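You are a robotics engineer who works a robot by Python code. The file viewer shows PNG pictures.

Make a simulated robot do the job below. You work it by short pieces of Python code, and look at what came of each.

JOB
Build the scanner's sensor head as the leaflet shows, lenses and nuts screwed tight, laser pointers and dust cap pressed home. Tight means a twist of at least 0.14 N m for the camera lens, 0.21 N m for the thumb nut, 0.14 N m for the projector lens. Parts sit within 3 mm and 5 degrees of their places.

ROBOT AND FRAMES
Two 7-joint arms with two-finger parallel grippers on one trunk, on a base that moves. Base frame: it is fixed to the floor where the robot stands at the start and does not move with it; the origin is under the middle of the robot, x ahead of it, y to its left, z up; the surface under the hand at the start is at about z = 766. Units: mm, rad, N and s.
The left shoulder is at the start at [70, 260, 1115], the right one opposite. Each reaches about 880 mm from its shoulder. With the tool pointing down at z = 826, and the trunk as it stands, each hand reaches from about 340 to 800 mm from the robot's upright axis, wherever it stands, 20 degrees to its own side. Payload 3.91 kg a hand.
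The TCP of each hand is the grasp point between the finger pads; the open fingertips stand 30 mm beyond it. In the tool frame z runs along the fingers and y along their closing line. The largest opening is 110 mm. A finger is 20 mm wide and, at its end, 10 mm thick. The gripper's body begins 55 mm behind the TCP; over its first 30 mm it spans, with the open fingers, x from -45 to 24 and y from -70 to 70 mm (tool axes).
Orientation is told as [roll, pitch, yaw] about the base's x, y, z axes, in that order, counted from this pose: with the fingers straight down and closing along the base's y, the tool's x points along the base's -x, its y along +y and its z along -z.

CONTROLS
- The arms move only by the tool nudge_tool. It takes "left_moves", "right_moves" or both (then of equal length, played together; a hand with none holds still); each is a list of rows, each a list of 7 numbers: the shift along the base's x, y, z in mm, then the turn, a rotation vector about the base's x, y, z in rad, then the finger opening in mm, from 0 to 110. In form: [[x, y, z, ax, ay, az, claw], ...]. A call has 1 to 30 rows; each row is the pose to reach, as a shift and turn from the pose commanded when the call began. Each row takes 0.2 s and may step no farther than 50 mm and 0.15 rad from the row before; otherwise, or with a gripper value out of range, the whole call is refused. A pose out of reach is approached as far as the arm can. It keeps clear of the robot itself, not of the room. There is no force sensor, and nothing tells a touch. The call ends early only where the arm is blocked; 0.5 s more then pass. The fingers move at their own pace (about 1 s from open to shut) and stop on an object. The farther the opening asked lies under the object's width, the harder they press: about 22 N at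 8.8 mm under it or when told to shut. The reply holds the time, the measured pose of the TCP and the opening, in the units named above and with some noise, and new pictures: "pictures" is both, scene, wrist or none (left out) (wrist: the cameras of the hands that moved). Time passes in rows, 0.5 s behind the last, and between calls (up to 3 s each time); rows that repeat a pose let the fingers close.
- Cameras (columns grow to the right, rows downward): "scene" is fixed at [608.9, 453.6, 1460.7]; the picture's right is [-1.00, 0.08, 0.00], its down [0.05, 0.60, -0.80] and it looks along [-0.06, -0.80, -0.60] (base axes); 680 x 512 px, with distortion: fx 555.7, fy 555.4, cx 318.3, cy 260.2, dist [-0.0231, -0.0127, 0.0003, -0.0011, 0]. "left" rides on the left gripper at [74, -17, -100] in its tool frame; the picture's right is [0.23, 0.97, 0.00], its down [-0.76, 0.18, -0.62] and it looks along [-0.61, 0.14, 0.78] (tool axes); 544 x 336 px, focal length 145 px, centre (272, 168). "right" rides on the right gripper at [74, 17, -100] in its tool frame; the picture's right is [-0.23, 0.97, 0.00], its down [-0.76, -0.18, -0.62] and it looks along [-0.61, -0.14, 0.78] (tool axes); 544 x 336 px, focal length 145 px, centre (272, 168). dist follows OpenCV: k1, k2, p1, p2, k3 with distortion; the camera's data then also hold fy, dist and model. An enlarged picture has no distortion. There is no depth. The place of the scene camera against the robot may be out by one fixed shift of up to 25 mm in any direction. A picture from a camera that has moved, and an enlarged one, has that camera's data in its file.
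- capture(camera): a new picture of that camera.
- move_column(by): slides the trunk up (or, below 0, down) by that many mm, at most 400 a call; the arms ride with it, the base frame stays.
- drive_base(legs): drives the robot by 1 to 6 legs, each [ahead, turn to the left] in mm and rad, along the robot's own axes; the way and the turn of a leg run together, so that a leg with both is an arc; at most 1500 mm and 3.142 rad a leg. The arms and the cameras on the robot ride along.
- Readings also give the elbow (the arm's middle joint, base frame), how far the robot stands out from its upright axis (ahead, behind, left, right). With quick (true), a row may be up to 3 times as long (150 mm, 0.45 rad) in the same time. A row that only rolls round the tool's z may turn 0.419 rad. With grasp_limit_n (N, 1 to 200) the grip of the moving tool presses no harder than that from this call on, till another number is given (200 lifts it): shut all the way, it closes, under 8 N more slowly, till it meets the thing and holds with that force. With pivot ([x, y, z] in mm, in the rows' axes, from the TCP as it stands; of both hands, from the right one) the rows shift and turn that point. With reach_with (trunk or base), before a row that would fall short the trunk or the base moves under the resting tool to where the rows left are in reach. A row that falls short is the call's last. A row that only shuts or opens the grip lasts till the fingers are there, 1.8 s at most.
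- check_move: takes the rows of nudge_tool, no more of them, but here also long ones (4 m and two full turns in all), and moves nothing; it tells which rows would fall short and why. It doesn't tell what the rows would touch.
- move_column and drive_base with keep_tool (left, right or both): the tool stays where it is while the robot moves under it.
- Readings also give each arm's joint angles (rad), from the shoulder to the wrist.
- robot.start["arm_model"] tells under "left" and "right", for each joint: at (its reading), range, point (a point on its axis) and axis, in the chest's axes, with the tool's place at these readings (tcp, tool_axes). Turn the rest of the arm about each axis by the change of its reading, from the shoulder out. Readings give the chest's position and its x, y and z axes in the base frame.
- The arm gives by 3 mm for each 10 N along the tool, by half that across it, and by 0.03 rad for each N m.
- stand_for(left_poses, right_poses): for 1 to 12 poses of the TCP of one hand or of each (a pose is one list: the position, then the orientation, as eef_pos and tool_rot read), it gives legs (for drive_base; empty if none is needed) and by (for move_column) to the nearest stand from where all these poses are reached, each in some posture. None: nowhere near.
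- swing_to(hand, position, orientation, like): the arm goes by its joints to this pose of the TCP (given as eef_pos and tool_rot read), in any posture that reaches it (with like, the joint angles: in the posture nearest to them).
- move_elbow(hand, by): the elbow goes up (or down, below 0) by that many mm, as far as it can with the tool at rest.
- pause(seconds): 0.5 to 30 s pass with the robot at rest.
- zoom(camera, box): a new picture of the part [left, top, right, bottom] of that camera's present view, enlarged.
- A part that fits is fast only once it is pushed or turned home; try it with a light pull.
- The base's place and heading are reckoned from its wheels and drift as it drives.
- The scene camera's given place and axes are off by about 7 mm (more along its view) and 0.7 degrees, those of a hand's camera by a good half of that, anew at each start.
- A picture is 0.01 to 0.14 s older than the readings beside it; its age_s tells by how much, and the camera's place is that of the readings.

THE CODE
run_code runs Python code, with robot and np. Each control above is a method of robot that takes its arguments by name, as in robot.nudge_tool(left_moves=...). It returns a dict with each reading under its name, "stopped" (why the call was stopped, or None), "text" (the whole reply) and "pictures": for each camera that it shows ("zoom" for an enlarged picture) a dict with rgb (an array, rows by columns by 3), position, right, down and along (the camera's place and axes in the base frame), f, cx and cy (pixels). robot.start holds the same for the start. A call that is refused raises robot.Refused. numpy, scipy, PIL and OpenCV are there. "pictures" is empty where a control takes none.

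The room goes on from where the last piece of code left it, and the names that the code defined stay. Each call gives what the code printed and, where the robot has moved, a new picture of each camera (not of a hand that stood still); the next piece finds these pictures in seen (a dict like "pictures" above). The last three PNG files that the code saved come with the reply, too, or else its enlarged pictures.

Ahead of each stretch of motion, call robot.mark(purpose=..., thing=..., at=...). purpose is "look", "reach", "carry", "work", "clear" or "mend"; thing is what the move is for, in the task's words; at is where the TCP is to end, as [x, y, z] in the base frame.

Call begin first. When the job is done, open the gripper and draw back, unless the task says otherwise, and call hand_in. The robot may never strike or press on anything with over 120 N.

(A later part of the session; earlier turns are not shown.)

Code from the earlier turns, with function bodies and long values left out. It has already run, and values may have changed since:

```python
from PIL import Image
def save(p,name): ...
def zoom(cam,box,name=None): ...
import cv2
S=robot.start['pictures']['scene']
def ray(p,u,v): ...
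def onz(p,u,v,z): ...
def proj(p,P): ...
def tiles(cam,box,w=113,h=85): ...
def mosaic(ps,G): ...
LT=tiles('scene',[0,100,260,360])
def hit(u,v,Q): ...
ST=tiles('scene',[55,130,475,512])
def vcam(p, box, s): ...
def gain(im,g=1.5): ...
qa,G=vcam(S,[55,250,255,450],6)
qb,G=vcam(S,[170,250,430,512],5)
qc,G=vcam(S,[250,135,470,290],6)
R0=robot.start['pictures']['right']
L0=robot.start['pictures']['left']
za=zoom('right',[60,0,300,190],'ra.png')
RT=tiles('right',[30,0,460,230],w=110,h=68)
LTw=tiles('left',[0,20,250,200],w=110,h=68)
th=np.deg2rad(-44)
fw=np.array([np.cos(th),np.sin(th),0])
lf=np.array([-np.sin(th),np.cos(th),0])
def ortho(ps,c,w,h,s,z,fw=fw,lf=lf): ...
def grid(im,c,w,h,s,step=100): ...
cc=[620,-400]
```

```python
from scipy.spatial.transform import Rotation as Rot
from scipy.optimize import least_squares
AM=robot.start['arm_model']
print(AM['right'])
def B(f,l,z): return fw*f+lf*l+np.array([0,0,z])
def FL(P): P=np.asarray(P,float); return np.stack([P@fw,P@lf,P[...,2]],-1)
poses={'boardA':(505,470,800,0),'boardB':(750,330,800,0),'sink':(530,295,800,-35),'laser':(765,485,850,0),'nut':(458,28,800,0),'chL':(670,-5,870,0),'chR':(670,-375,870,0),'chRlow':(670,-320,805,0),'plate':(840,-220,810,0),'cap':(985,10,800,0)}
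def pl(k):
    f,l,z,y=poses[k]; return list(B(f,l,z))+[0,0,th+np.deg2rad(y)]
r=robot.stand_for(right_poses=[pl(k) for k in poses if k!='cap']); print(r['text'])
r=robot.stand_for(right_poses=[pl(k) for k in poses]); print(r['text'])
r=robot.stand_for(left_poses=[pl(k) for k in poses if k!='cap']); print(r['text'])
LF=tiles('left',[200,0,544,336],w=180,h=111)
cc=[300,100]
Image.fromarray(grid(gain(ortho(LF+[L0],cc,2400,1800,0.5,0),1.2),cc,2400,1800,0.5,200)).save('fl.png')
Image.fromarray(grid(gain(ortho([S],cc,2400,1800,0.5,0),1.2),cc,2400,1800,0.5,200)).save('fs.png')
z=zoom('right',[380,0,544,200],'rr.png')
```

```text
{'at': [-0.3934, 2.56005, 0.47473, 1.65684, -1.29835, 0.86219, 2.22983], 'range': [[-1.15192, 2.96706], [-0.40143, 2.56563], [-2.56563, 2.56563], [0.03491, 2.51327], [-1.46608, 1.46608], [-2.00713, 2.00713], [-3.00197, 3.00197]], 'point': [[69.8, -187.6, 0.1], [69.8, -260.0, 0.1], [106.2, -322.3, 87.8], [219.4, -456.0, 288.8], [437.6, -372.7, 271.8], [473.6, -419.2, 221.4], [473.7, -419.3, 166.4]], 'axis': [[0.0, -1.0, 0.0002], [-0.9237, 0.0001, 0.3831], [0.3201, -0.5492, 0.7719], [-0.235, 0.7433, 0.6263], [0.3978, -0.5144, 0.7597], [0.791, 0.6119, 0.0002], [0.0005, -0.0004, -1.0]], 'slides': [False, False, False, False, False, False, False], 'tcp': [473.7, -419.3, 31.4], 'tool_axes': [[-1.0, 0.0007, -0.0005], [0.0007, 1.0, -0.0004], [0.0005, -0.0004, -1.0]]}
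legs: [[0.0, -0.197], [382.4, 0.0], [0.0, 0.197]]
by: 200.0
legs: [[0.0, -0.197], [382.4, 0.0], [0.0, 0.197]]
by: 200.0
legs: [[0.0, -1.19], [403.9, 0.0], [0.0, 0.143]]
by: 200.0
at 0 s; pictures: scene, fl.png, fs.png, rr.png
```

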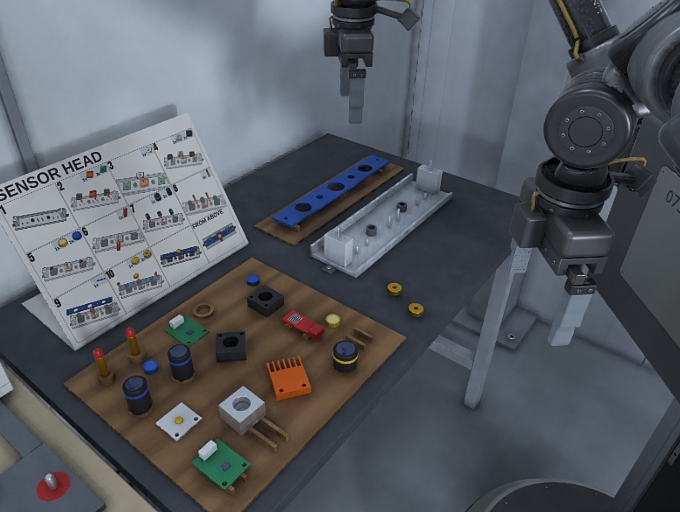

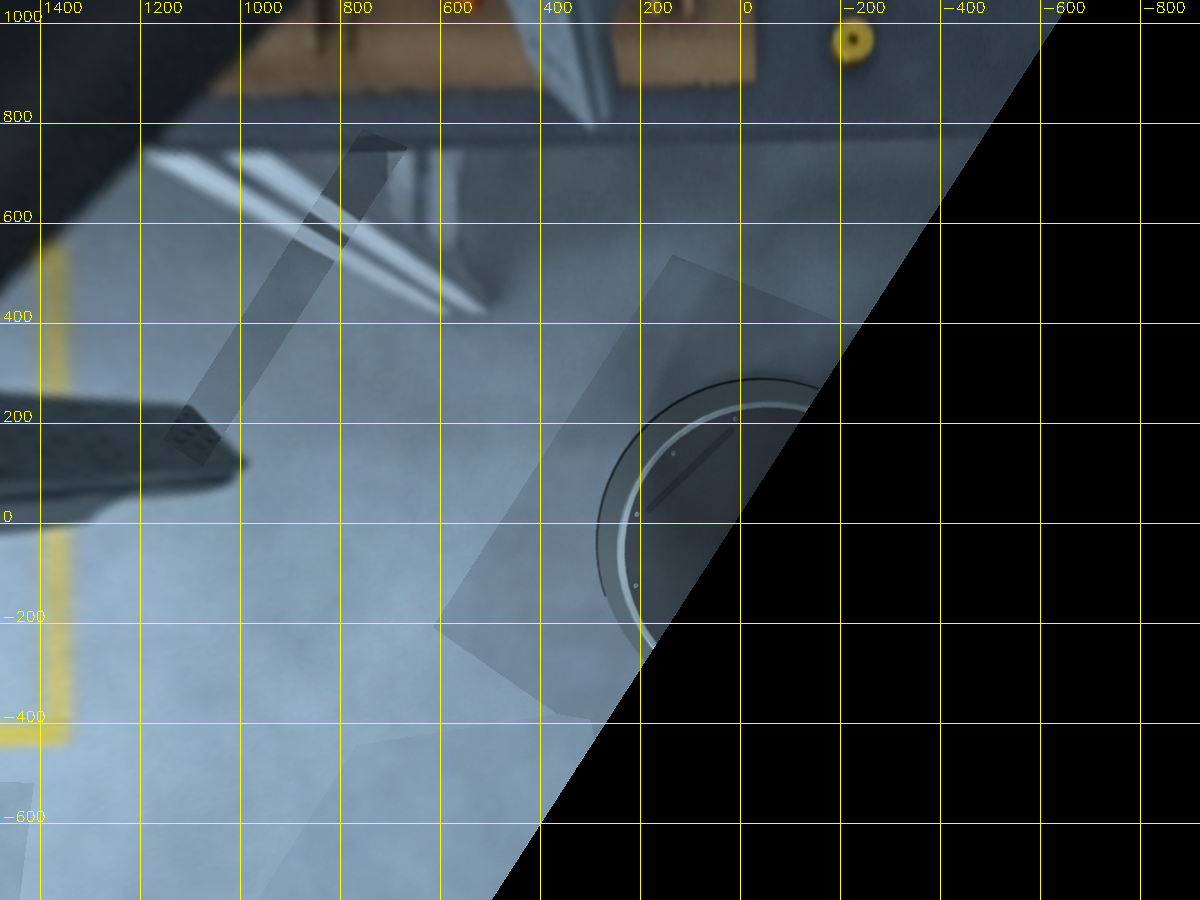

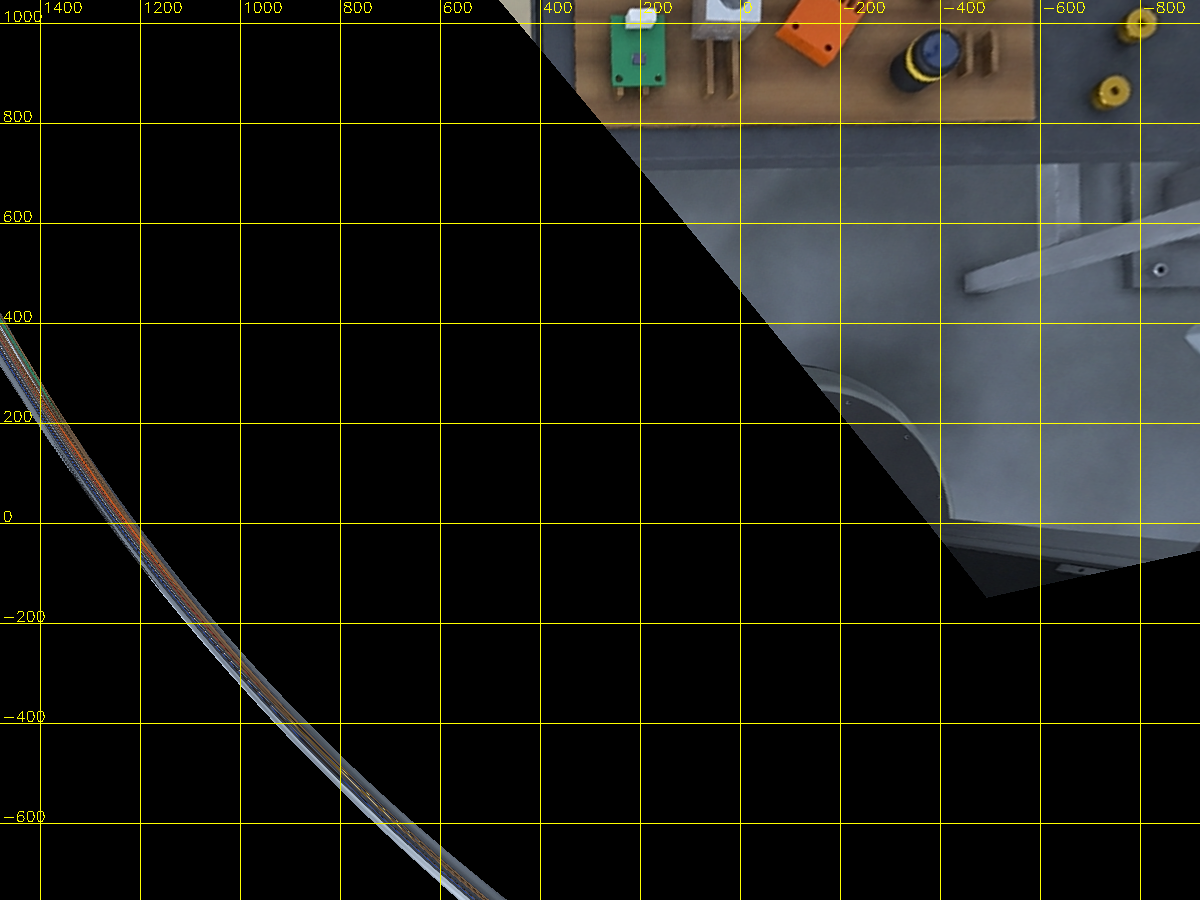

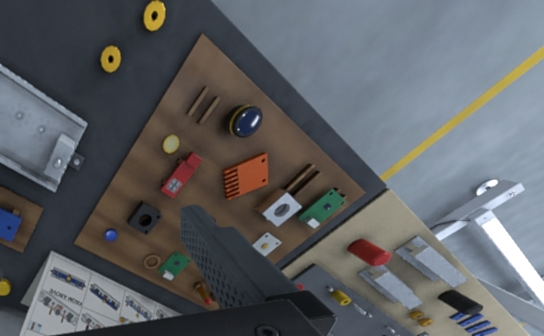

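```python
def mkfk(side):
    m=AM[side]; at=np.array(m['at']);P=np.array(m['point']);Ax=np.array(m['axis']);Ax/=np.linalg.norm(Ax,axis=1)[:,None]
    tcp=np.array(m['tcp']);TA=np.array(m['tool_axes']).T
    def fk(q):
        R=np.eye(3);t=np.zeros(3);pts=[];axs=[]
        for i in range(7):
            pts.append(R@P[i]+t);axs.append(R@Ax[i])
            a=Ax[i];an=q[i]-at[i];K=np.array([[0,-a[2],a[1]],[a[2],0,-a[0]],[-a[1],a[0],0]])
            Ri=np.eye(3)+np.sin(an)*K+(1-np.cos(an))*K@K
            t=t+R@(P[i]-Ri@P[i]);R=R@Ri
        return R@tcp+t,R@TA,np.array(pts),np.array(axs)
    return fk,np.array(m['range']),at
fkR,rngR,atR=mkfk('right');fkL,rngL,atL=mkfk('left')
R00=np.diag([-1.,1,-1])
def Rtool(rpy): return Rot.from_euler('xyz',rpy).as_matrix()@R00
def ik(fk,rng,q0,p,R,it=60,center=0.15,free7=False):
    q=np.array(q0,float);mid=rng.mean(1);half=(rng[:,1]-rng[:,0])/2
    for k in range(it):
        t,Rc,pts,axs=fk(q)
        e=np.r_[(p-t)/300,Rot.from_matrix(R@Rc.T).as_rotvec()]
        J=np.vstack([np.cross(axs,t-pts).T/300,axs.T])
        Ji=J.T@np.linalg.inv(J@J.T+1e-4*np.eye(6))
        x=(q-mid)/half; g=-(x**5)*center
        if free7: g[6]=0
        dq=Ji@e+(np.eye(7)-Ji@J)@g*(1 if k<it-8 else 0)
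        n=np.abs(dq).max()
        if n>0.3:dq*=0.3/n
        q=q+dq; 
        if free7: q[:6]=np.clip(q[:6],rng[:6,0],rng[:6,1])
        else: q=np.clip(q,rng[:,0],rng[:,1])
    t,Rc,pts,axs=fk(q)
    return q,np.linalg.norm(p-t)+300*np.linalg.norm(Rot.from_matrix(R@Rc.T).as_rotvec()),pts
def rate(f0,l0,hd,zc,verbose=False):
    o=B(f0,l0,zc);Rb=Rot.from_euler('z',hd,degrees=True).as_matrix();res={}
    for k in poses:
        P_=pl(k);p=Rb.T@(np.array(P_[:3])-o);R=Rb.T@Rtool(P_[3:])
        q,e,pts=ik(fkR,rngR,atR,p,R,it=50,center=0.5,free7=True)
        mg=np.minimum(q-rngR[:,0],rngR[:,1]-q)[:6]
        res[k]=(e,mg.min(),q,FL(Rb@pts[3]+o))
        if verbose: print(k,round(e,1),q.round(2),res[k][3].round())
    return res
for f0,l0,hd,zc in [(130,230,0,1115),(130,230,0,1215),(200,200,0,1215),(200,250,-15,1215),(200,300,-25,1215),(250,230,0,1250)]:
    print(f0,l0,hd,zc,'shoulder',FL(B(f0,l0,zc)+Rot.from_euler('z',hd,degrees=True).apply([70,-260,0])).round());rate(f0,l0,hd,zc,True)
```

```text
130 230 0 1115 shoulder [ 361.   92. 1115.]
boardA 285.9 [-1.15  2.57  1.03  2.1  -0.99 -0.03  4.18] [ 711.  174. 1235.]
boardB 0.0 [-1.14  2.53  0.56  1.79 -0.77  0.19  3.41] [ 719.  153. 1223.]
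sink 89.9 [-1.15  2.57  0.79  2.5  -0.93 -0.29  4.78] [ 714.  172. 1229.]
laser 188.5 [-1.15  2.57  0.8   1.35 -0.97  0.44  3.37] [ 714.  172. 1229.]
nut 347.4 [-1.15  1.39  0.7   2.51 -1.47 -0.56  3.72] [ 596. -203. 1074.]
chL 0.0 [ 0.23  2.1  -0.78  2.35 -0.86  0.04  2.87] [ 583. -164. 1286.]
chR 0.0 [ 0.77  2.18 -1.76  1.36 -0.76  0.58  1.73] [ 488. -240. 1249.]
chRlow 0.0 [ 0.77  2.12 -1.84  1.56 -0.58  0.4   1.93] [ 504. -240. 1234.]
plate 0.0 [ 0.05  1.86 -0.98  1.25 -0.74  0.54  2.1 ] [ 627. -166. 1198.]
cap 46.0 [-1.15  2.24 -0.13  0.93 -0.24  0.85  2.83] [ 730.   31. 1181.]
130 230 0 1215 shoulder [ 361.   92. 1215.]
boardA 397.1 [-1.15  2.57  0.85  2.06 -0.81 -0.23  4.13] [ 713.  172. 1331.]
boardB 154.9 [-1.15  2.57  0.4   1.69 -0.51  0.11  3.45] [ 718.  164. 1321.]
sink 242.8 [-1.15  2.57  0.57  2.36 -0.68 -0.51  4.62] [ 716.  168. 1324.]
laser 280.2 [-1.15  2.57  0.66  1.36 -0.73  0.35  3.45] [ 715.  170. 1326.]
nut 284.7 [-1.15  1.8  -0.03  2.51 -0.13 -1.08  2.7 ] [ 681. -112. 1221.]
chL 0.0 [ 0.05  1.87 -0.83  2.24 -0.77 -0.19  2.79] [ 628. -162. 1305.]
chR 0.0 [ 1.09  2.05 -2.06  1.26 -0.72  0.46  1.7 ] [ 501. -257. 1273.]
chRlow 0.0 [-0.1   1.78 -1.77  1.43  0.31  0.35  2.4 ] [ 621. -180. 1265.]
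plate 0.0 [ 0.15  1.61 -1.    1.05 -0.81  0.42  1.96] [ 637. -168. 1205.]
cap 266.2 [-1.15  2.21 -0.03  0.87 -0.07  0.76  2.93] [ 729.   23. 1278.]
200 200 0 1215 shoulder [ 431.   62. 1215.]
boardA 494.1 [-1.15  2.57  0.93  2.14 -0.87 -0.3   4.36] [ 782.  143. 1333.]
boardB 184.8 [-1.15  2.57  0.52  1.85 -0.59 -0.03  3.61] [ 787.  137. 1323.]
sink 362.6 [-1.15  2.57  0.72  2.48 -0.84 -0.63  4.99] [ 785.  140. 1327.]
laser 309.5 [-1.15  2.57  0.77  1.51 -0.79  0.24  3.6 ] [ 784.  141. 1329.]
nut 577.6 [-1.15  1.94  0.07  2.51 -0.17 -1.48  3.  ] [ 776.  -94. 1244.]
chL 0.0 [-0.17  1.84 -0.65  2.48 -0.79 -0.41  3.01] [ 715. -178. 1293.]
chR 0.0 [ 1.1   2.24 -2.07  1.58 -0.68  0.28  1.74] [ 509. -301. 1299.]
chRlow 0.0 [ 0.37  1.88 -2.11  1.71  0.15  0.15  2.2 ] [ 653. -236. 1293.]
plate 0.0 [ 0.15  1.78 -1.27  1.51 -0.46  0.26  2.28] [ 693. -208. 1267.]
cap 121.2 [-1.15  2.2   0.01  1.23 -0.26  0.49  2.86] [ 799.   -9. 1277.]
200 250 -15 1215 shoulder [ 387.   57. 1215.]
boardA 594.1 [-1.15  2.57  0.99  2.23 -0.93 -0.39  4.35] [ 747.   45. 1334.]
boardB 292.7 [-1.15  2.57  0.7   1.78 -0.7  -0.    3.47] [ 750.   41. 1327.]
sink 412.5 [-1.15  2.57  0.79  2.47 -0.89 -0.6   4.84] [ 749.   43. 1329.]
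laser 445.5 [-1.15  2.57  0.88  1.53 -0.83  0.19  3.54] [ 748.   44. 1331.]
nut 477.4 [-1.15  2.39 -0.18  2.51  0.1  -1.3   2.89] [ 743.  -48. 1298.]
chL 0.0 [-0.84  2.04  0.06  2.35 -0.73 -0.28  2.96] [ 681. -165. 1309.]
chR 0.0 [ 0.37  1.94 -1.53  1.52 -0.44  0.38  1.92] [ 531. -280. 1315.]
chRlow 0.0 [ 0.11  1.83 -1.38  1.62 -0.3   0.21  2.06] [ 567. -271. 1282.]
plate 0.0 [-1.06  1.93 -0.04  1.35 -0.47  0.37  2.29] [ 673. -190. 1253.]
cap 244.0 [-1.15  2.48  0.11  1.07 -0.25  0.61  2.86] [ 750.   -6. 1309.]
200 300 -25 1215 shoulder [ 351.   77. 1215.]
boardA 639.9 [-1.15  2.57  1.01  2.33 -0.97 -0.47  4.36] [ 703.    4. 1335.]
boardB 347.9 [-1.15  2.57  0.76  1.76 -0.73  0.    3.36] [ 705.   -0. 1328.]
sink 424.7 [-1.15  2.57  0.8   2.47 -0.9  -0.6   4.7 ] [7.05e+02 1.00e+00 1.33e+03]
laser 507.3 [-1.15  2.57  0.93  1.58 -0.85  0.14  3.49] [ 704.    3. 1333.]
nut 350.8 [-1.15  2.34  0.01  2.51 -0.18 -1.07  2.86] [ 678.  -98. 1294.]
chL 0.0 [-0.95  2.18  0.19  2.22 -0.68 -0.17  2.84] [ 638. -148. 1320.]
chR 0.0 [ 0.    1.78 -0.85  1.29 -0.78  0.41  1.7 ] [ 492. -271. 1270.]
chRlow 0.0 [ 0.07  1.65 -0.87  1.4  -0.79  0.21  1.77] [ 492. -275. 1224.]
plate 122.1 [-1.15  2.2  -0.01  1.17 -0.25  0.55  2.41] [ 654. -143. 1277.]
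cap 323.9 [-1.15  2.57  0.16  0.91 -0.25  0.71  2.81] [ 705.  -15. 1317.]
250 230 0 1250 shoulder [ 481.   92. 1250.]
boardA 584.7 [-1.15  2.57  0.9   2.31 -0.9  -0.54  4.6 ] [ 833.  173. 1367.]
boardB 236.4 [-1.15  2.57  0.47  2.   -0.52 -0.23  3.69] [ 837.  166. 1357.]
sink 583.5 [-1.15  2.57  0.57  2.51 -0.91 -0.98  5.33] [ 836.  168. 1359.]
laser 314.5 [-1.15  2.57  0.75  1.7  -0.74  0.07  3.73] [ 834.  171. 1363.]
nut 45.4 [-0.21  1.02 -1.28  2.51 -1.03 -1.52  3.22] [ 668. -156. 1031.]
chL 0.0 [-0.06  1.78 -1.05  2.5  -0.56 -0.62  2.8 ] [ 755. -166. 1301.]
chR 0.0 [ 1.38  2.35 -2.17  1.48 -0.85  0.2   1.49] [ 502. -286. 1280.]
chRlow 0.0 [ 1.61  2.38 -2.28  1.56 -0.89 -0.02  1.53] [ 491. -287. 1219.]
plate 0.0 [-0.    1.76 -1.41  1.55 -0.16  0.22  2.34] [ 747. -176. 1293.]
cap 123.9 [-1.15  2.11  0.01  1.39 -0.25  0.32  2.81] [ 843.  -11. 1301.]
at 0 s; pictures: none, as the robot has not moved
```

```python
import time
def rate(side,f0,l0,hd,zc,verbose=False,keys=None):
    fk,rng=(fkR,rngR) if side=='R' else (fkL,rngL)
    o=B(f0,l0,zc);Rb=Rot.from_euler('z',hd,degrees=True).as_matrix();res={}
    rng=rng.copy(); rng[1,1]=1.45
    for k in (keys or poses):
        P_=pl(k);p=Rb.T@(np.array(P_[:3])-o);R=Rb.T@Rtool(P_[3:])
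        best=None
        for q0 in([1.6,0.6,-1.4,1.6,-0.5,0.3,0],[2.2,0.3,-2.0,2,0,0,0]):
            q,e,pts=ik(fk,rng,q0,p,R,it=45,center=0.5,free7=True)
            mg=np.minimum(q-rng[:,0],rng[:,1]-q)[:6].min()
            if best is None or mg-e/20>best[1]-best[0]/20: best=(e,mg,q,FL(Rb@pts[3]+o))
        res[k]=best
        if verbose: print('  ',k,round(best[0],1),best[2].round(2),best[3].round())
    return res
t0=time.time()
for side,f0,l0,hd,zc in [('R',130,230,0,1115),('R',130,250,-15,1115),('R',130,250,-15,1215),('R',170,280,-25,1165),('R',170,280,-25,1265),('L',150,-100,-65,1165),('L',150,-130,-55,1215)]:
    print(side,f0,l0,hd,zc,'shoulder',FL(B(f0,l0,zc)+Rot.from_euler('z',hd,degrees=True).apply([70,-260 if side=='R' else 260,0])).round());rate(side,f0,l0,hd,zc,True)
print(time.time()-t0)
```

```text
R 130 230 0 1115 shoulder [ 361.   92. 1115.]
   boardA 0.0 [ 1.74  0.18 -2.    1.97 -1.14  0.   -2.19] [ 658.  322. 1165.]
   boardB 0.0 [ 1.71  0.8  -1.99  1.74 -1.24  0.04 -3.02] [ 739.  108. 1142.]
   sink 0.0 [ 1.74  0.55 -2.09  2.5  -1.19 -0.25 -1.47] [ 723.  198. 1157.]
   laser 0.0 [ 1.78  0.36 -2.07  1.2  -1.24  0.33 -3.1 ] [ 695.  263. 1175.]
   nut 349.1 [ 1.38  1.45 -2.14  2.51 -1.47 -0.8  -2.31] [ 668. -130. 1085.]
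   chL 349.3 [ 2.7   1.45 -2.24  2.51 -1.47  0.28 -3.24] [ 653. -144. 1170.]
   chR 569.4 [ 1.89  1.08  1.63  1.47 -1.47  2.01 -6.3 ] [ 706.  -59. 1161.]
   chRlow 701.3 [ 2.08  1.16  0.11  2.51 -1.33  2.01 -7.39] [ 684.  -82. 1214.]
   plate 1343.5 [ 2.97  1.45 -1.3   2.51 -1.47  1.28 -4.69] [ 623. -173. 1191.]
   cap 0.0 [ 1.58  0.95 -2.34  0.43 -1.2   0.68 -4.33] [ 737.   46. 1096.]
R 130 250 -15 1115 shoulder [ 317.   57. 1115.]
   boardA 0.0 [ 1.74 -0.07 -1.98  1.76 -1.12  0.08 -2.39] [ 615.  286. 1165.]
   boardB 0.0 [ 1.69  0.42 -2.    1.47 -1.2   0.15 -3.16] [ 691.  115. 1145.]
   sink 0.0 [ 1.74  0.33 -2.03  2.3  -1.16 -0.14 -1.7 ] [ 683.  147. 1164.]
   laser 0.0 [ 1.72 -0.1  -2.21  0.7  -1.23  0.59 -3.34] [ 612.  293. 1152.]
   nut 284.2 [ 1.74  1.16 -2.3   2.51 -1.39 -0.56 -2.46] [ 631. -156. 1123.]
   chL 27.3 [ 2.07  1.38 -2.07  2.21 -1.47  0.07 -3.4 ] [ 575. -220. 1149.]
   chR 1228.3 [ 2.97  1.45 -1.44  2.51 -1.47  1.18 -4.8 ] [ 506. -264. 1191.]
   chRlow 1168.4 [ 2.97  1.45 -1.54  2.51 -1.47  1.11 -4.68] [ 508. -263. 1190.]
   plate 0.0 [ 1.65  1.28 -1.94  0.86 -1.37  0.2  -4.61] [ 608. -187. 1115.]
   cap 209.0 [ 1.53  0.54 -2.57  0.26 -0.59  1.22 -3.74] [ 695.   60. 1076.]
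R 130 250 -15 1215 shoulder [ 317.   57. 1215.]
   boardA 0.0 [ 1.46 -0.08 -1.99  1.58 -1.16 -0.11 -2.55] [ 614.  287. 1162.]
   boardB 0.0 [ 1.44  0.4  -1.9   1.28 -1.18 -0.01 -3.31] [ 686.  123. 1157.]
   sink 0.0 [ 1.45  0.35 -2.04  2.11 -1.18 -0.35 -1.88] [ 682.  142. 1157.]
   laser 0.0 [ 1.51 -0.17 -2.3   0.51 -1.11  0.58 -3.37] [ 596.  310. 1173.]
   nut 58.9 [ 1.1   1.11 -2.03  2.51 -1.23 -0.86 -2.82] [ 620. -150. 1115.]
   chL 0.0 [ 1.49  1.37 -1.8   2.1  -1.31 -0.17 -3.5 ] [ 584. -213. 1200.]
   chR 1354.9 [ 2.97  1.45 -1.4   2.51 -1.47  1.28 -5.  ] [ 504. -265. 1291.]
   chRlow 283.4 [ 1.79  1.45 -2.29  1.46 -1.07  0.01 -4.55] [ 560. -235. 1210.]
   plate 0.0 [ 1.23  1.18 -1.71  0.69 -1.17  0.26 -4.64] [ 621. -162. 1154.]
   cap 227.2 [ 1.27  0.52 -2.57  0.06 -0.07  1.24 -3.28] [ 676.   57. 1092.]
R 170 280 -25 1165 shoulder [ 321.   57. 1165.]
   boardA 0.0 [ 1.59 -0.25 -1.97  1.69 -1.16 -0.03 -2.45] [ 621.  289. 1160.]
   boardB 0.0 [ 1.57  0.24 -1.97  1.41 -1.18  0.07 -3.2 ] [ 695.  119. 1154.]
   sink 0.0 [ 1.61  0.15 -2.06  2.22 -1.15 -0.26 -1.76] [ 688.  153. 1164.]
   laser 0.0 [ 1.62 -0.28 -2.18  0.66 -1.2   0.51 -3.35] [ 616.  296. 1166.]
   nut 184.4 [ 1.48  0.88 -2.35  2.51 -1.29 -0.81 -2.56] [ 652. -123. 1119.]
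   chL 0.0 [ 1.81  1.21 -2.01  2.19 -1.35 -0.05 -3.42] [ 584. -216. 1190.]
   chR 193.5 [ 1.68  1.45 -1.78  1.23 -1.47  0.02  1.46] [ 513. -270. 1167.]
   chRlow 173.5 [ 1.25  1.45 -1.66  1.45 -1.17  0.07 -4.57] [ 509. -272. 1139.]
   plate 0.0 [ 1.47  1.09 -1.85  0.83 -1.27  0.21 -4.6 ] [ 613. -183. 1137.]
   cap 221.1 [ 1.43  0.38 -2.57  0.2  -0.36  1.21  2.74] [ 692.   55. 1088.]
R 170 280 -25 1265 shoulder [ 321.   57. 1265.]
   boardA 0.0 [ 1.28 -0.23 -1.97  1.45 -1.21 -0.24 -2.68] [ 608.  278. 1152.]
   boardB 0.0 [ 1.31  0.21 -1.85  1.16 -1.17 -0.1  -3.42] [ 679.  128. 1161.]
   sink 0.0 [ 1.31  0.19 -2.05  1.98 -1.18 -0.44 -2.  ] [ 676.  132. 1154.]
   laser 0.0 [ 1.03 -0.26 -0.3   0.43 -0.95 -1.42  1.65] [ 594.  265. 1103.]
   nut 0.0 [ 0.93  1.03 -1.94  2.43 -1.13 -0.9   3.16] [ 582. -180. 1123.]
   chL 0.0 [ 1.36  1.17 -1.8   2.02 -1.21 -0.26 -3.57] [ 590. -207. 1221.]
   chR 106.5 [ 0.93  1.45 -1.52  1.14 -1.03  0.23 -4.74] [ 501. -274. 1221.]
   chRlow 13.9 [ 0.46  1.45 -1.13  1.22 -0.91  0.12  1.68] [ 484. -281. 1205.]
   plate 0.0 [ 1.19  0.92 -1.8   0.51 -1.09  0.34 -4.68] [ 632. -136. 1165.]
   cap 245.6 [ 1.23  0.35 -2.57  0.08 -0.04  1.17 -3.27] [ 672.   56. 1121.]
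L 150 -100 -65 1165 shoulder [ 309.  118. 1165.]
   boardA 1237.5 [ 2.97  1.45 -1.27  2.51 -1.47  1.59 -4.92] [ 445.  464. 1240.]
   boardB 0.0 [ 1.41  1.34 -1.74  1.49 -1.25 -0.01 -4.19] [ 545.  414. 1142.]
   sink 180.0 [ 1.11  1.45 -1.67  2.38 -1.12 -0.34 -4.37] [ 504.  441. 1128.]
   laser 0.0 [ 1.62  1.35 -1.9   0.9  -1.35  0.18 -4.77] [ 542.  417. 1160.]
   nut 110.8 [ 1.57  0.31 -2.32  2.51 -1.19 -0.66 -2.1 ] [ 685.   75. 1142.]
   chL 0.0 [ 1.78  0.69 -2.02  2.08 -1.22 -0.01 -3.  ] [ 672.  215. 1217.]
   chR 0.0 [ 1.68 -0.38 -2.13  0.78 -1.2   0.49 -3.13] [ 569. -157. 1187.]
   chRlow 0.0 [ 1.55 -0.17 -1.98  1.03 -1.2   0.19 -3.1 ] [ 618. -101. 1147.]
   plate 0.0 [ 1.54 -0.15 -2.47  0.48 -1.01  0.73 -3.48] [ 627.  -85. 1128.]
   cap 284.9 [ 1.49  0.27 -2.57  0.33 -0.05  1.18 -3.05] [ 680.   65. 1110.]
L 150 -130 -55 1215 shoulder [ 268.  112. 1215.]
   boardA 237.8 [ 0.86  1.45 -1.59  1.82 -0.84 -0.06 -4.46] [ 395.  466. 1165.]
   boardB 0.0 [ 1.33  1.03 -1.74  1.18 -1.17  0.02 -4.35] [ 538.  373. 1157.]
   sink 0.0 [ 0.86  1.44 -1.41  2.11 -1.13 -0.35  1.74] [ 402.  464. 1166.]
   laser 0.0 [ 1.45  0.9  -2.2   0.44 -1.14  0.6  -4.82] [ 569.  339. 1167.]
   nut 0.0 [ 1.4   0.41 -2.19  2.45 -1.22 -0.62  3.73] [ 635.  171. 1137.]
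   chL 0.0 [ 1.64  0.52 -1.99  1.87 -1.19 -0.05 -3.2 ] [ 635.  208. 1226.]
   chR 163.1 [ 1.59 -0.4  -2.35  0.63 -1.04  0.62 -3.14] [ 570. -118. 1200.]
   chRlow 10.6 [ 1.39 -0.4  -1.98  0.62 -1.24  0.17 -3.42] [ 558. -122. 1141.]
   plate 6.4 [ 1.12 -0.31 -0.14  0.26  0.   -1.4   0.52] [ 576.  -68. 1085.]
   cap 71.3 [ 1.12  0.05  0.02  0.33 -0.   -1.44  0.14] [ 619.   63. 1079.]
5.982598781585693
at 0 s; pictures: none, as the robot has not moved
```

```python
poses.update({'plens':(480,215,815,0),'cond':(560,150,803,0),'nut2':(525,0,800,0),'chC':(670,-190,810,0)})
def rate(side,f0,l0,hd,zc,keys):
    fk,rng=(fkR,rngR) if side=='R' else (fkL,rngL)
    o=B(f0,l0,zc);Rb=Rot.from_euler('z',hd,degrees=True).as_matrix()
    print(side,f0,l0,hd,zc,'shoulder',FL(B(f0,l0,zc)+Rb@[70,-260,0]).round())
    for k in keys:
        P_=pl(k);p=Rb.T@(np.array(P_[:3])-o);R=Rb.T@Rtool(P_[3:])
        az=np.arctan2(-(p[1]+260),p[0]-70)
        q,e,pts=ik(fk,rng,[1.45,az+0.6,-1.9,1.6,-1.1,0,-3],p,R,it=60,center=0.3,free7=True)
        q[6]=(q[6]+np.pi)%(2*np.pi)-np.pi
        print('  ',k,round(e,1),q.round(2),FL(Rb@pts[3]+o).round())
keys=['laser','boardA','boardB','sink','plens','cond','nut','nut2','chL','chC','chRlow','chR','plate']
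for c in [(130,270,-10,1240),(150,300,-20,1240),(110,240,0,1240)]: rate('R',*c,keys)
def emu(f0,l0,hd,zc,keys,dz=0):
    o=B(f0,l0,zc);Rb=Rot.from_euler('z',hd,degrees=True).as_matrix();rows=[]
    for k in keys:
        P_=pl(k);p=Rb.T@(np.array(P_[:3])+[0,0,dz]-o)+[0,0,1114.3]
        rows.append(list(p-np.array(robot.start['right_eef_pos']))+[0,0,P_[5]-np.deg2rad(hd),60])
    r=robot.check_move(right_moves=rows); print(r['text'][:1500]); return r
r=emu(130,270,-10,1240,['chC','sink','boardA','laser','chL','chR'],40)
```

```text
R 130 270 -10 1240 shoulder [ 333.   94. 1240.]
   laser 0.0 [ 1.46  0.13 -1.93  0.81 -1.22  0.17  2.89] [ 656.  287. 1189.]
   boardA 0.0 [ 1.39  0.07 -1.98  1.7  -1.17 -0.23 -2.5 ] [ 639.  303. 1160.]
   boardB 0.0 [ 1.36  0.58 -1.84  1.4  -1.16 -0.11  2.98] [ 704.  122. 1162.]
   sink 0.0 [ 1.34  0.5  -2.03  2.16 -1.19 -0.48 -1.89] [ 697.  151. 1149.]
   plens 0.0 [ 1.34  0.52 -2.19  2.46 -1.23 -0.69 -2.24] [ 698.  138. 1145.]
   cond 0.0 [ 1.17  1.01 -1.88  2.31 -1.2  -0.58 -2.9 ] [ 673.  -45. 1144.]
   nut 0.0 [ 0.43  1.37 -1.48  2.51 -0.94 -0.92  2.98] [ 576. -182. 1144.]
   nut2 0.0 [ 0.39  1.51 -1.34  2.35 -0.83 -0.65  2.73] [ 565. -204. 1195.]
   chL 0.0 [ 0.92  1.55 -1.34  2.09 -1.21 -0.21  2.67] [ 574. -200. 1222.]
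   chC 0.0 [ 0.42  1.73 -1.41  1.68 -0.59  0.05  2.16] [ 539. -224. 1269.]
   chRlow 0.0 [ 0.2   1.7  -1.5   1.29 -0.29  0.4   2.06] [ 544. -222. 1259.]
   chR 0.0 [ 0.44  1.79 -1.67  1.17 -0.41  0.57  1.91] [ 522. -233. 1287.]
   plate 0.0 [ 1.04  1.25 -1.67  0.59 -1.07  0.39  1.61] [ 633. -126. 1163.]
R 150 300 -20 1240 shoulder [ 320.   91. 1240.]
   laser 0.0 [ 1.45 -0.09 -1.97  0.66 -1.23  0.23  2.81] [ 632.  300. 1184.]
   boardA 0.0 [ 1.38 -0.08 -1.98  1.66 -1.19 -0.23 -2.56] [ 629.  294. 1156.]
   boardB 0.0 [ 1.37  0.4  -1.87  1.33 -1.17 -0.09  2.93] [ 689.  125. 1161.]
   sink 0.0 [ 1.36  0.35 -2.05  2.13 -1.19 -0.45 -1.95] [ 685.  139. 1151.]
   plens 0.0 [ 1.36  0.41 -2.19  2.43 -1.22 -0.65 -2.33] [ 687.  116. 1148.]
   cond 0.0 [ 1.25  0.86 -1.95  2.27 -1.21 -0.55 -2.94] [ 659.  -52. 1146.]
   nut 0.0 [ 0.74  1.27 -1.68  2.49 -1.11 -0.85  3.02] [ 548. -192. 1132.]
   nut2 0.0 [ 0.66  1.39 -1.44  2.33 -1.05 -0.61  2.74] [ 526. -219. 1166.]
   chL 0.0 [ 1.32  1.36 -1.68  2.04 -1.27 -0.21  2.64] [ 563. -199. 1210.]
   chC 0.0 [ 0.64  1.57 -1.31  1.61 -0.9  -0.02  2.02] [ 495. -245. 1222.]
   chRlow 0.0 [ 0.5   1.57 -1.33  1.17 -0.79  0.29  1.71] [ 493. -246. 1217.]
   chR 0.0 [ 0.54  1.62 -1.24  0.98 -0.99  0.4   1.48] [ 486. -250. 1237.]
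   plate 0.0 [ 1.23  1.   -2.01  0.44 -1.03  0.54  1.62] [ 635. -102. 1152.]
R 110 240 0 1240 shoulder [ 341.  102. 1240.]
   laser 0.0 [ 1.47  0.34 -1.91  0.92 -1.21  0.14  2.95] [ 672.  281. 1192.]
   boardA 0.0 [ 1.39  0.24 -1.96  1.74 -1.17 -0.24 -2.46] [ 648.  311. 1161.]
   boardB 0.0 [ 1.33  0.78 -1.8   1.45 -1.16 -0.13  3.01] [ 712.  121. 1163.]
   sink 0.0 [ 1.31  0.67 -1.99  2.2  -1.2  -0.5  -1.86] [ 705.  158. 1147.]
   plens 0.0 [ 1.3   0.68 -2.16  2.49 -1.23 -0.72 -2.19] [ 704.  151. 1141.]
   cond 0.0 [ 1.03  1.18 -1.75  2.34 -1.18 -0.61 -2.89] [ 680.  -41. 1147.]
   nut 0.0 [ 0.11  1.47 -1.38  2.5  -0.54 -0.96  2.78] [ 610. -158. 1174.]
   nut2 0.0 [ 0.19  1.62 -1.38  2.36 -0.49 -0.67  2.67] [ 610. -166. 1230.]
   chL 0.0 [ 0.56  1.74 -1.21  2.12 -0.94 -0.19  2.69] [ 596. -177. 1277.]
   chC 0.0 [ 0.24  1.81 -1.59  1.71 -0.22  0.1   2.31] [ 590. -179. 1299.]
   chRlow 0.0 [ 1.28  1.88 -2.4   1.26 -0.5   0.37  1.89] [ 524. -231. 1246.]
   chR 0.0 [ 1.23  1.96 -2.19  1.1  -0.73  0.5   1.65] [ 503. -241. 1264.]
   plate 0.0 [ 0.62  1.45 -1.41  0.73 -0.91  0.47  1.78] [ 634. -132. 1181.]
right hand would fall short: row 2, 3, 4, 5 (row 2: joint 7 at its end (1 is at the shoulder); short by 302.0 mm and 0.367 rad; another posture of the arm reaches the last pose; with reach_with the robot looks for a place from which the rows are in reach)
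at 0 s; pictures: scene
```

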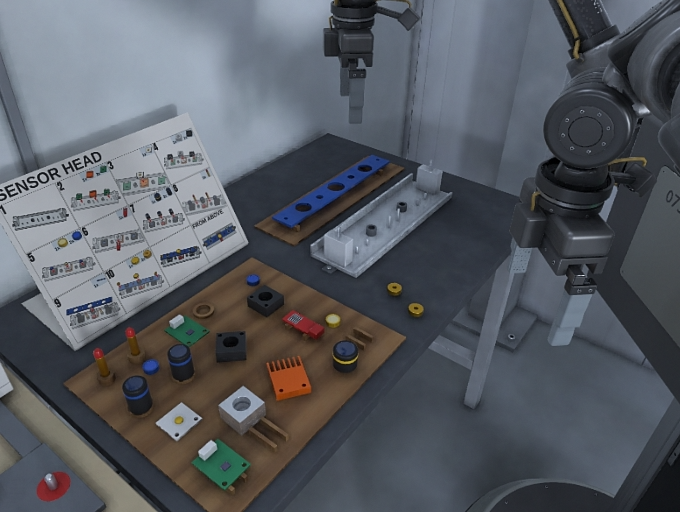

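```python
def emu(f0,l0,hd,zc,lst):
    o=B(f0,l0,zc);Rb=Rot.from_euler('z',hd,degrees=True).as_matrix();rows=[]
    for f,l,z,y in lst:
        p=Rb.T@(B(f,l,z)-o)+[0,0,1114.3]
        rows.append(list(p-np.array(robot.start['right_eef_pos']))+[0,0,th+np.deg2rad(y-hd),60])
    r=robot.check_move(right_moves=rows); print(r['text'][:1500]); return r
for c in [(130,270,-10,1240),(150,300,-20,1240),(130,270,-10,1180)]:
    print(c)
    emu(*c,[(670,-190,920,120),(600,100,900,180),(530,295,900,145),(530,295,800,145),(530,295,900,145),(670,-190,900,180),(670,-190,810,180),(670,-190,900,180),(505,470,900,180),(505,470,800,180),(505,470,900,180),(670,-320,900,180),(670,-320,805,180)])
    emu(*c,[(670,-190,920,120),(600,100,900,180),(765,485,920,180),(765,485,840,180),(765,485,920,180),(480,215,900,180),(480,215,815,180),(480,215,900,180),(670,-375,900,180),(670,-375,870,180),(525,0,900,180),(525,0,800,180),(458,28,800,180),(458,28,860,180)])
```

```text
(130, 270, -10, 1240)
every row is in reach
right hand would fall short: row 6, 7, 8, 9, 11, 14 (row 6: joint 3, 4 at its end (1 is at the shoulder); short by 51.0 mm and 0.0 rad; the last pose is in reach with the trunk moved by 100.0 mm; with reach_with the robot looks for a place from which the rows are in reach)
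(150, 300, -20, 1240)
every row is in reach
right hand would fall short: row 6, 7, 8, 9, 11, 14 (row 6: joint 3, 4 at its end (1 is at the shoulder); short by 39.0 mm and 0.0 rad; the last pose is in reach with the trunk moved by 50.0 mm; with reach_with the robot looks for a place from which the rows are in reach)
(130, 270, -10, 1180)
right hand would fall short: row 3, 4, 5, 6, 9, 10, 11, 12 (row 3: joint 2, 4 at its end (1 is at the shoulder); short by 207.0 mm and 0.611 rad; another posture of the arm reaches the last pose; with reach_with the robot looks for a place from which the rows are in reach)
right hand would fall short: row 3, 4, 5, 6, 7, 8, 9, 11, 12, 13, 14 (row 3: joint 1, 2 at its end (1 is at the shoulder); short by 178.0 mm and 0.0 rad; the last pose is in reach with the trunk moved by 150.0 mm; with reach_with the robot looks for a place from which the rows are in reach)
at 0 s; pictures: scene
```

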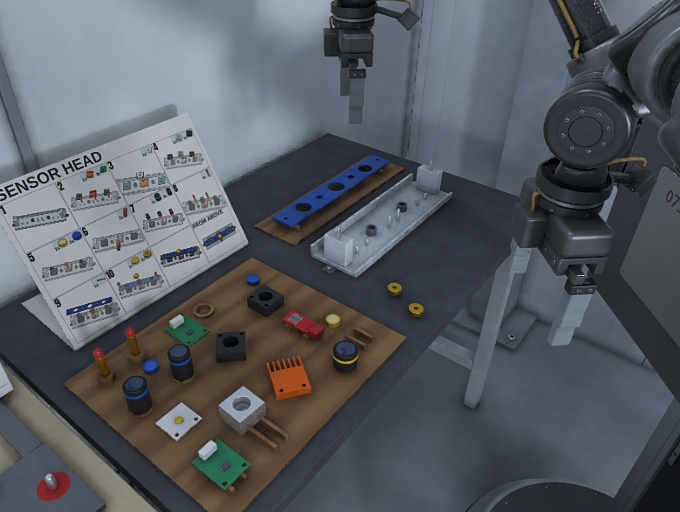

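```python
for q in ([0.2,0.15,0,0.9,0,-1.1,-1.5],[0.0,0.15,0,1.3,0,-1.3,-1.5],[0.1,0.2,0,1.0,0,-1.1,-1.57],[0.1,0.15,0,1.1,-0.15,-1.2,-1.57]):
    t,R,pts,_=fkL(np.array(q)); print(t.round(),pts[3].round(),Rot.from_matrix(R@R00.T).as_euler('xyz').round(2))
q,e,pts=ik(fkL,rngL,[0.1,0.15,0,1.1,-0.15,-1.2,-1.57],np.array([330,350,-590.]),Rtool([0,0,0]),center=0);print(q.round(2),e,pts[3])
for c in [(130,290,-18,1250)]:
    emu(*c,[(670,-190,920,120),(600,100,900,180),(530,295,880,145),(530,295,800,145),(530,295,880,145),(670,-190,900,180),(670,-190,810,180),(670,-190,900,180),(505,470,900,180),(505,470,800,180),(505,470,900,180),(670,-320,900,180),(670,-320,805,180)])
    emu(*c,[(670,-190,920,120),(600,100,900,180),(765,485,920,180),(765,485,840,180),(765,485,920,180),(560,215,900,180),(480,215,850,180),(480,215,815,180),(560,215,900,180),(670,-375,900,180),(670,-375,870,180),(600,0,900,180),(525,0,800,180),(458,28,800,180)])
```

```text
[ 436.  377. -714.] [ 175.  317. -360.] [ 0.01  0.15 -1.47]
[ 391.  362. -673.] [ 101.  317. -374.] [ 0.01  0.15 -1.5 ]
[ 399.  411. -716.] [ 138.  335. -366.] [ 0.    0.2  -1.55]
[ 414.  348. -699.] [ 138.  317. -369.] [-0.02  0.09 -1.7 ]
[-0.16 -0.01  0.16  1.76  0.53 -1.6  -0.69] 6.119650158708897e-13 [  40.6396914   262.08037516 -378.46572302]
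every row is in reach
every row is in reach
at 0 s; pictures: scene
```

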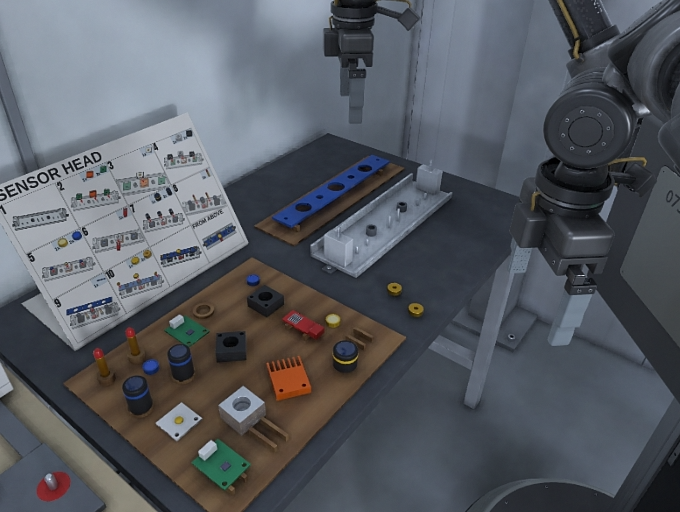

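```python
q,e,pts=ik(fkL,rngL,[-0.16,0.1,0.16,1.7,0.3,-1.6,-1.2],np.array([270,370,-590.]),Rtool([0,0,-0.6]),center=0);print(q.round(2),e,pts[3])
robot.mark(purpose='clear',thing='idle left arm, out of the scene camera\'s view',at=[270,370,524])
r=robot.swing_to(hand='left',position=[270,370,524],orientation=[0,0,-0.6],like=[float(x) for x in q]); print(r['text'])
```

```text
[-0.27 -0.11  0.38  1.87  0.32 -1.58 -1.31] 5.116523456970974e-13 [  -3.68096033  231.03143289 -371.26231824]
t: 6.5
left_eef_pos: [270.0, 370.0, 524.3]
left_tool_rot: [0.003, -0.002, -0.603]
left_width: 110.1
left_joint angles: [-0.271, -0.126, 0.419, 1.873, 0.213, -1.571, -1.251]
left_elbow: [-3.6, 226.5, 744.0]
right_eef_pos: [473.6, -419.4, 1145.1]
right_tool_rot: [0.0, 0.001, 0.001]
right_width: 110.0
right_joint angles: [-0.394, 2.56, 0.475, 1.655, -1.299, 0.862, 2.229]
right_elbow: [220.8, -455.8, 1402.8]
trunk travel left (down, up): [-625.0, 315.0]
robot x, y, heading: [-1.4, -2.1, -0.007]
stands out: [528.0, 284.0, 434.0, 538.0]
chest position: [-0.1, -0.7, 1114.0]
chest axes: [[1.0, 0.0, -0.0001], [0.0, 1.0, 0.0003], [0.0001, -0.0003, 1.0]]
at 6 s; pictures: scene, left
```

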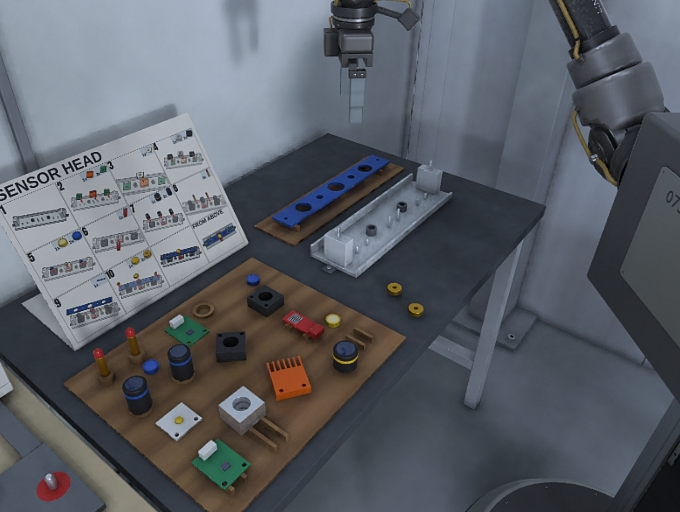

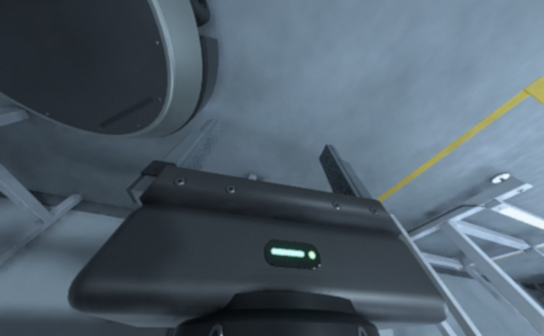

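```python
def ony(p,u,v,y):
    d=ray(p,u,v); o=np.array(p['position'],float); return o+d*(y-o[1])/d[1]
for y in(-150,-170,-188): print(y,ony(S,646,113,y).round(),ony(S,588,276,y).round(),ony(S,672,366,y).round())
c1=ony(S,646,113,-180);c2=ony(S,588,276,-180)
im=seen['scene']['rgb'].copy()
for (f0,l0,hd,zc),col in zip([(130,290,-18,1250),(100,270,-10,1250),(80,250,0,1250)],[(255,0,0),(0,255,0),(0,255,255)]):
    Rb=Rot.from_euler('z',hd,degrees=True).as_matrix()
    pts=[B(f0,l0,zc-1114)+Rb@np.array(p_) for p_ in (c1,c2,c2*[1,-1,1],c1*[1,-1,1])]
    uv=proj(S,np.array(pts)); print(uv.round(), FL(np.array(pts)).round(), FL(B(f0,l0,zc)+Rb@[70,-260,0]).round())
    cv2.polylines(im,[uv.astype(np.int32)],True,col,1)
    s=proj(S,B(f0,l0,zc)+Rb@[70,-260,0]); cv2.circle(im,(int(s[0]),int(s[1])),55,col,1)
Image.fromarray(im).save('occ.png')
```

```text
-150 [ 165. -150. 1204.] [ 163. -150.  952.] [ -58. -150.  737.]
-170 [ 150. -170. 1196.] [ 148. -170.  935.] [ -81. -170.  713.]
-188 [ 137. -188. 1188.] [ 135. -188.  920.] [-101. -188.  691.]
[[515.  18.]
 [473. 242.]
 [463. 511.]
 [550. 207.]] [[ 337.  191. 1328.]
 [ 335.  190. 1063.]
 [ 177.  513. 1063.]
 [ 179.  514. 1328.]] [ 307.   87. 1250.]
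[[529.  23.]
 [482. 251.]
 [550. 546.]
 [704. 242.]] [[ 319.  201. 1328.]
 [ 317.  199. 1063.]
 [ 116.  498. 1063.]
 [ 118.  499. 1328.]] [ 303.   94. 1250.]
[[533.  29.]
 [484. 261.]
 [645. 576.]
 [873. 275.]] [[ 308.  220. 1328.]
 [ 306.  218. 1063.]
 [  56.  477. 1063.]
 [  58.  479. 1328.]] [ 311.  112. 1250.]
at 6 s; pictures: occ.png
```

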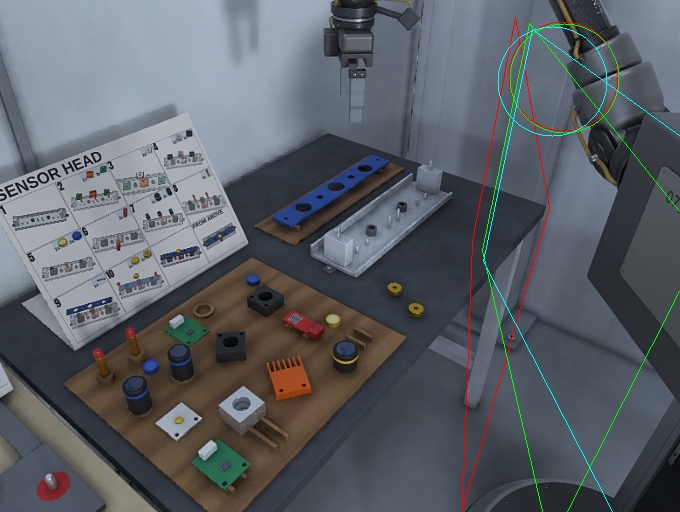

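```python
tgt=B(125,288,0); a1=np.arctan2(tgt[1],tgt[0]); d=np.hypot(*tgt[:2]); hd=np.deg2rad(-16)
print(tgt,a1,d)
robot.mark(purpose='reach',thing='stand at the table, for the heat sink and the other parts',at=[float(x) for x in (tgt+Rot.from_euler('z',hd).apply([473.5,-419,1145]))])
r=robot.drive_base(legs=[[0,float(a1)],[float(d),0],[0,float(hd-a1)]]); print(r['text'])
```

```text
[289.97908573 120.33756619   0.        ] 0.3933591165605534 313.9570034256284
t: 11.7
left_eef_pos: [649.4, 410.7, 523.3]
left_tool_rot: [0.001, -0.002, -0.864]
left_width: 110.1
left_joint angles: [-0.271, -0.124, 0.417, 1.871, 0.213, -1.571, -1.25]
left_elbow: [349.7, 343.4, 742.7]
right_eef_pos: [644.1, -405.3, 1146.4]
right_tool_rot: [0.0, -0.001, -0.26]
right_width: 110.0
right_joint angles: [-0.393, 2.56, 0.475, 1.656, -1.299, 0.862, 2.231]
right_elbow: [387.7, -377.3, 1403.3]
trunk travel left (down, up): [-625.0, 315.0]
robot x, y, heading: [295.9, 121.3, -0.265]
stands out: [528.0, 284.0, 434.0, 537.0]
chest position: [294.1, 122.3, 1116.1]
chest axes: [[0.9664, -0.2572, -0.0003], [0.2572, 0.9664, -0.0002], [0.0004, 0.0001, 1.0]]
at 12 s; pictures: scene, right, left
```

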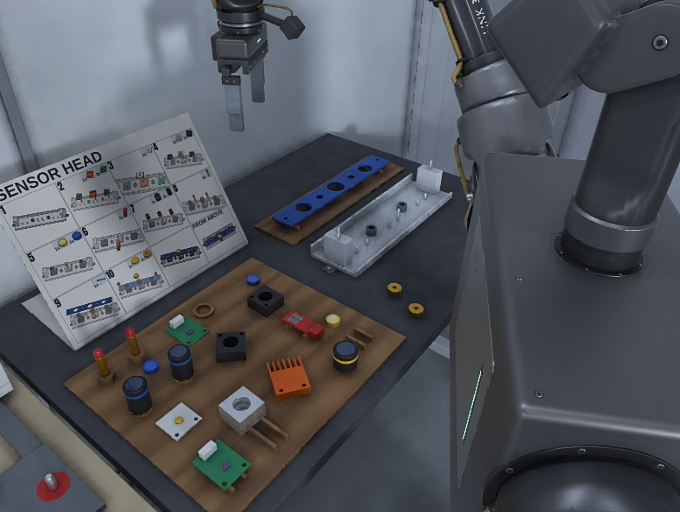

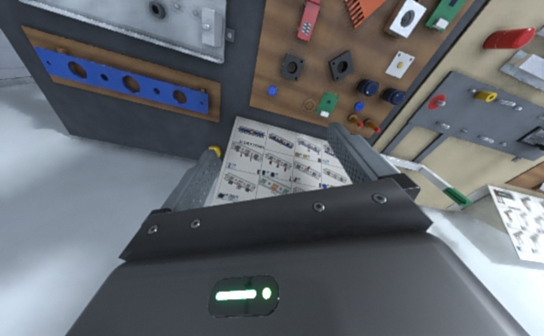

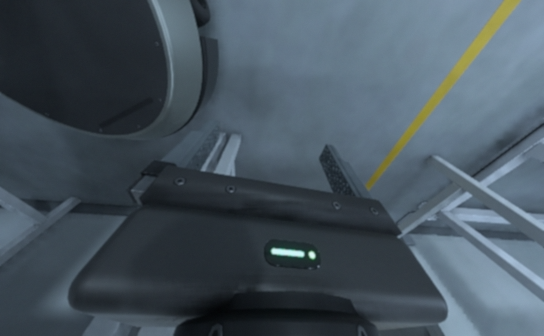

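```python
t0=time.time()
for i in range(4):
    r=robot.capture(camera='right'); p=r['pictures']['right']
    print([k for k in r if k not in('pictures','text')] if i==0 else '',r.get('t'),r.get('right_eef_pos'),r.get('right_tool_rot'),p['position'],p['right'],p['along'])
for i in range(4):
    r=robot.zoom(camera='right',box=[200,50,290,106]); p=r['pictures']['zoom']
    print(r.get('t'),r.get('right_eef_pos'),r.get('right_tool_rot'),p['position'],p['right'],p['along'],p['f'],p['cx'],p['cy'])
print(r['text'],time.time()-t0)
r=robot.check_move(right_moves=[[0,0,0,0,0,0,110]]);print(r.keys())
```

```text
['stopped', 'taken'] None None None [ 578.4 -368.8 1246.7] [ 0.4707  0.8823 -0.    ] [ 0.5497 -0.2933 -0.7822]
 None None None [ 578.4 -368.8 1246.7] [ 0.4707  0.8823 -0.    ] [ 0.5497 -0.2933 -0.7822]
 None None None [ 578.4 -368.8 1246.7] [ 0.4707  0.8823 -0.    ] [ 0.5497 -0.2933 -0.7822]
 None None None [ 578.4 -368.8 1246.7] [ 0.4707  0.8823 -0.    ] [ 0.5497 -0.2933 -0.7822]
None None None [ 578.4 -368.8 1246.7] [ 0.4707  0.8823 -0.    ] [ 0.5497 -0.2933 -0.7822] 872.4 434.0 708.0
None None None [ 578.4 -368.8 1246.7] [ 0.4707  0.8823 -0.    ] [ 0.5497 -0.2933 -0.7822] 872.4 434.0 708.0
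None None None [ 578.4 -368.8 1246.7] [ 0.4707  0.8823 -0.    ] [ 0.5497 -0.2933 -0.7822] 872.4 434.0 708.0
None None None [ 578.4 -368.8 1246.7] [ 0.4707  0.8823 -0.    ] [ 0.5497 -0.2933 -0.7822] 872.4 434.0 708.0
6.00 times; it has an f, cx and cy of its own 3.8100852966308594
dict_keys(['stopped', 'text', 'every row is in reach', 'pictures'])
at 12 s; pictures: scene, 104_zoom.png, 105_zoom.png, 106_zoom.png
```

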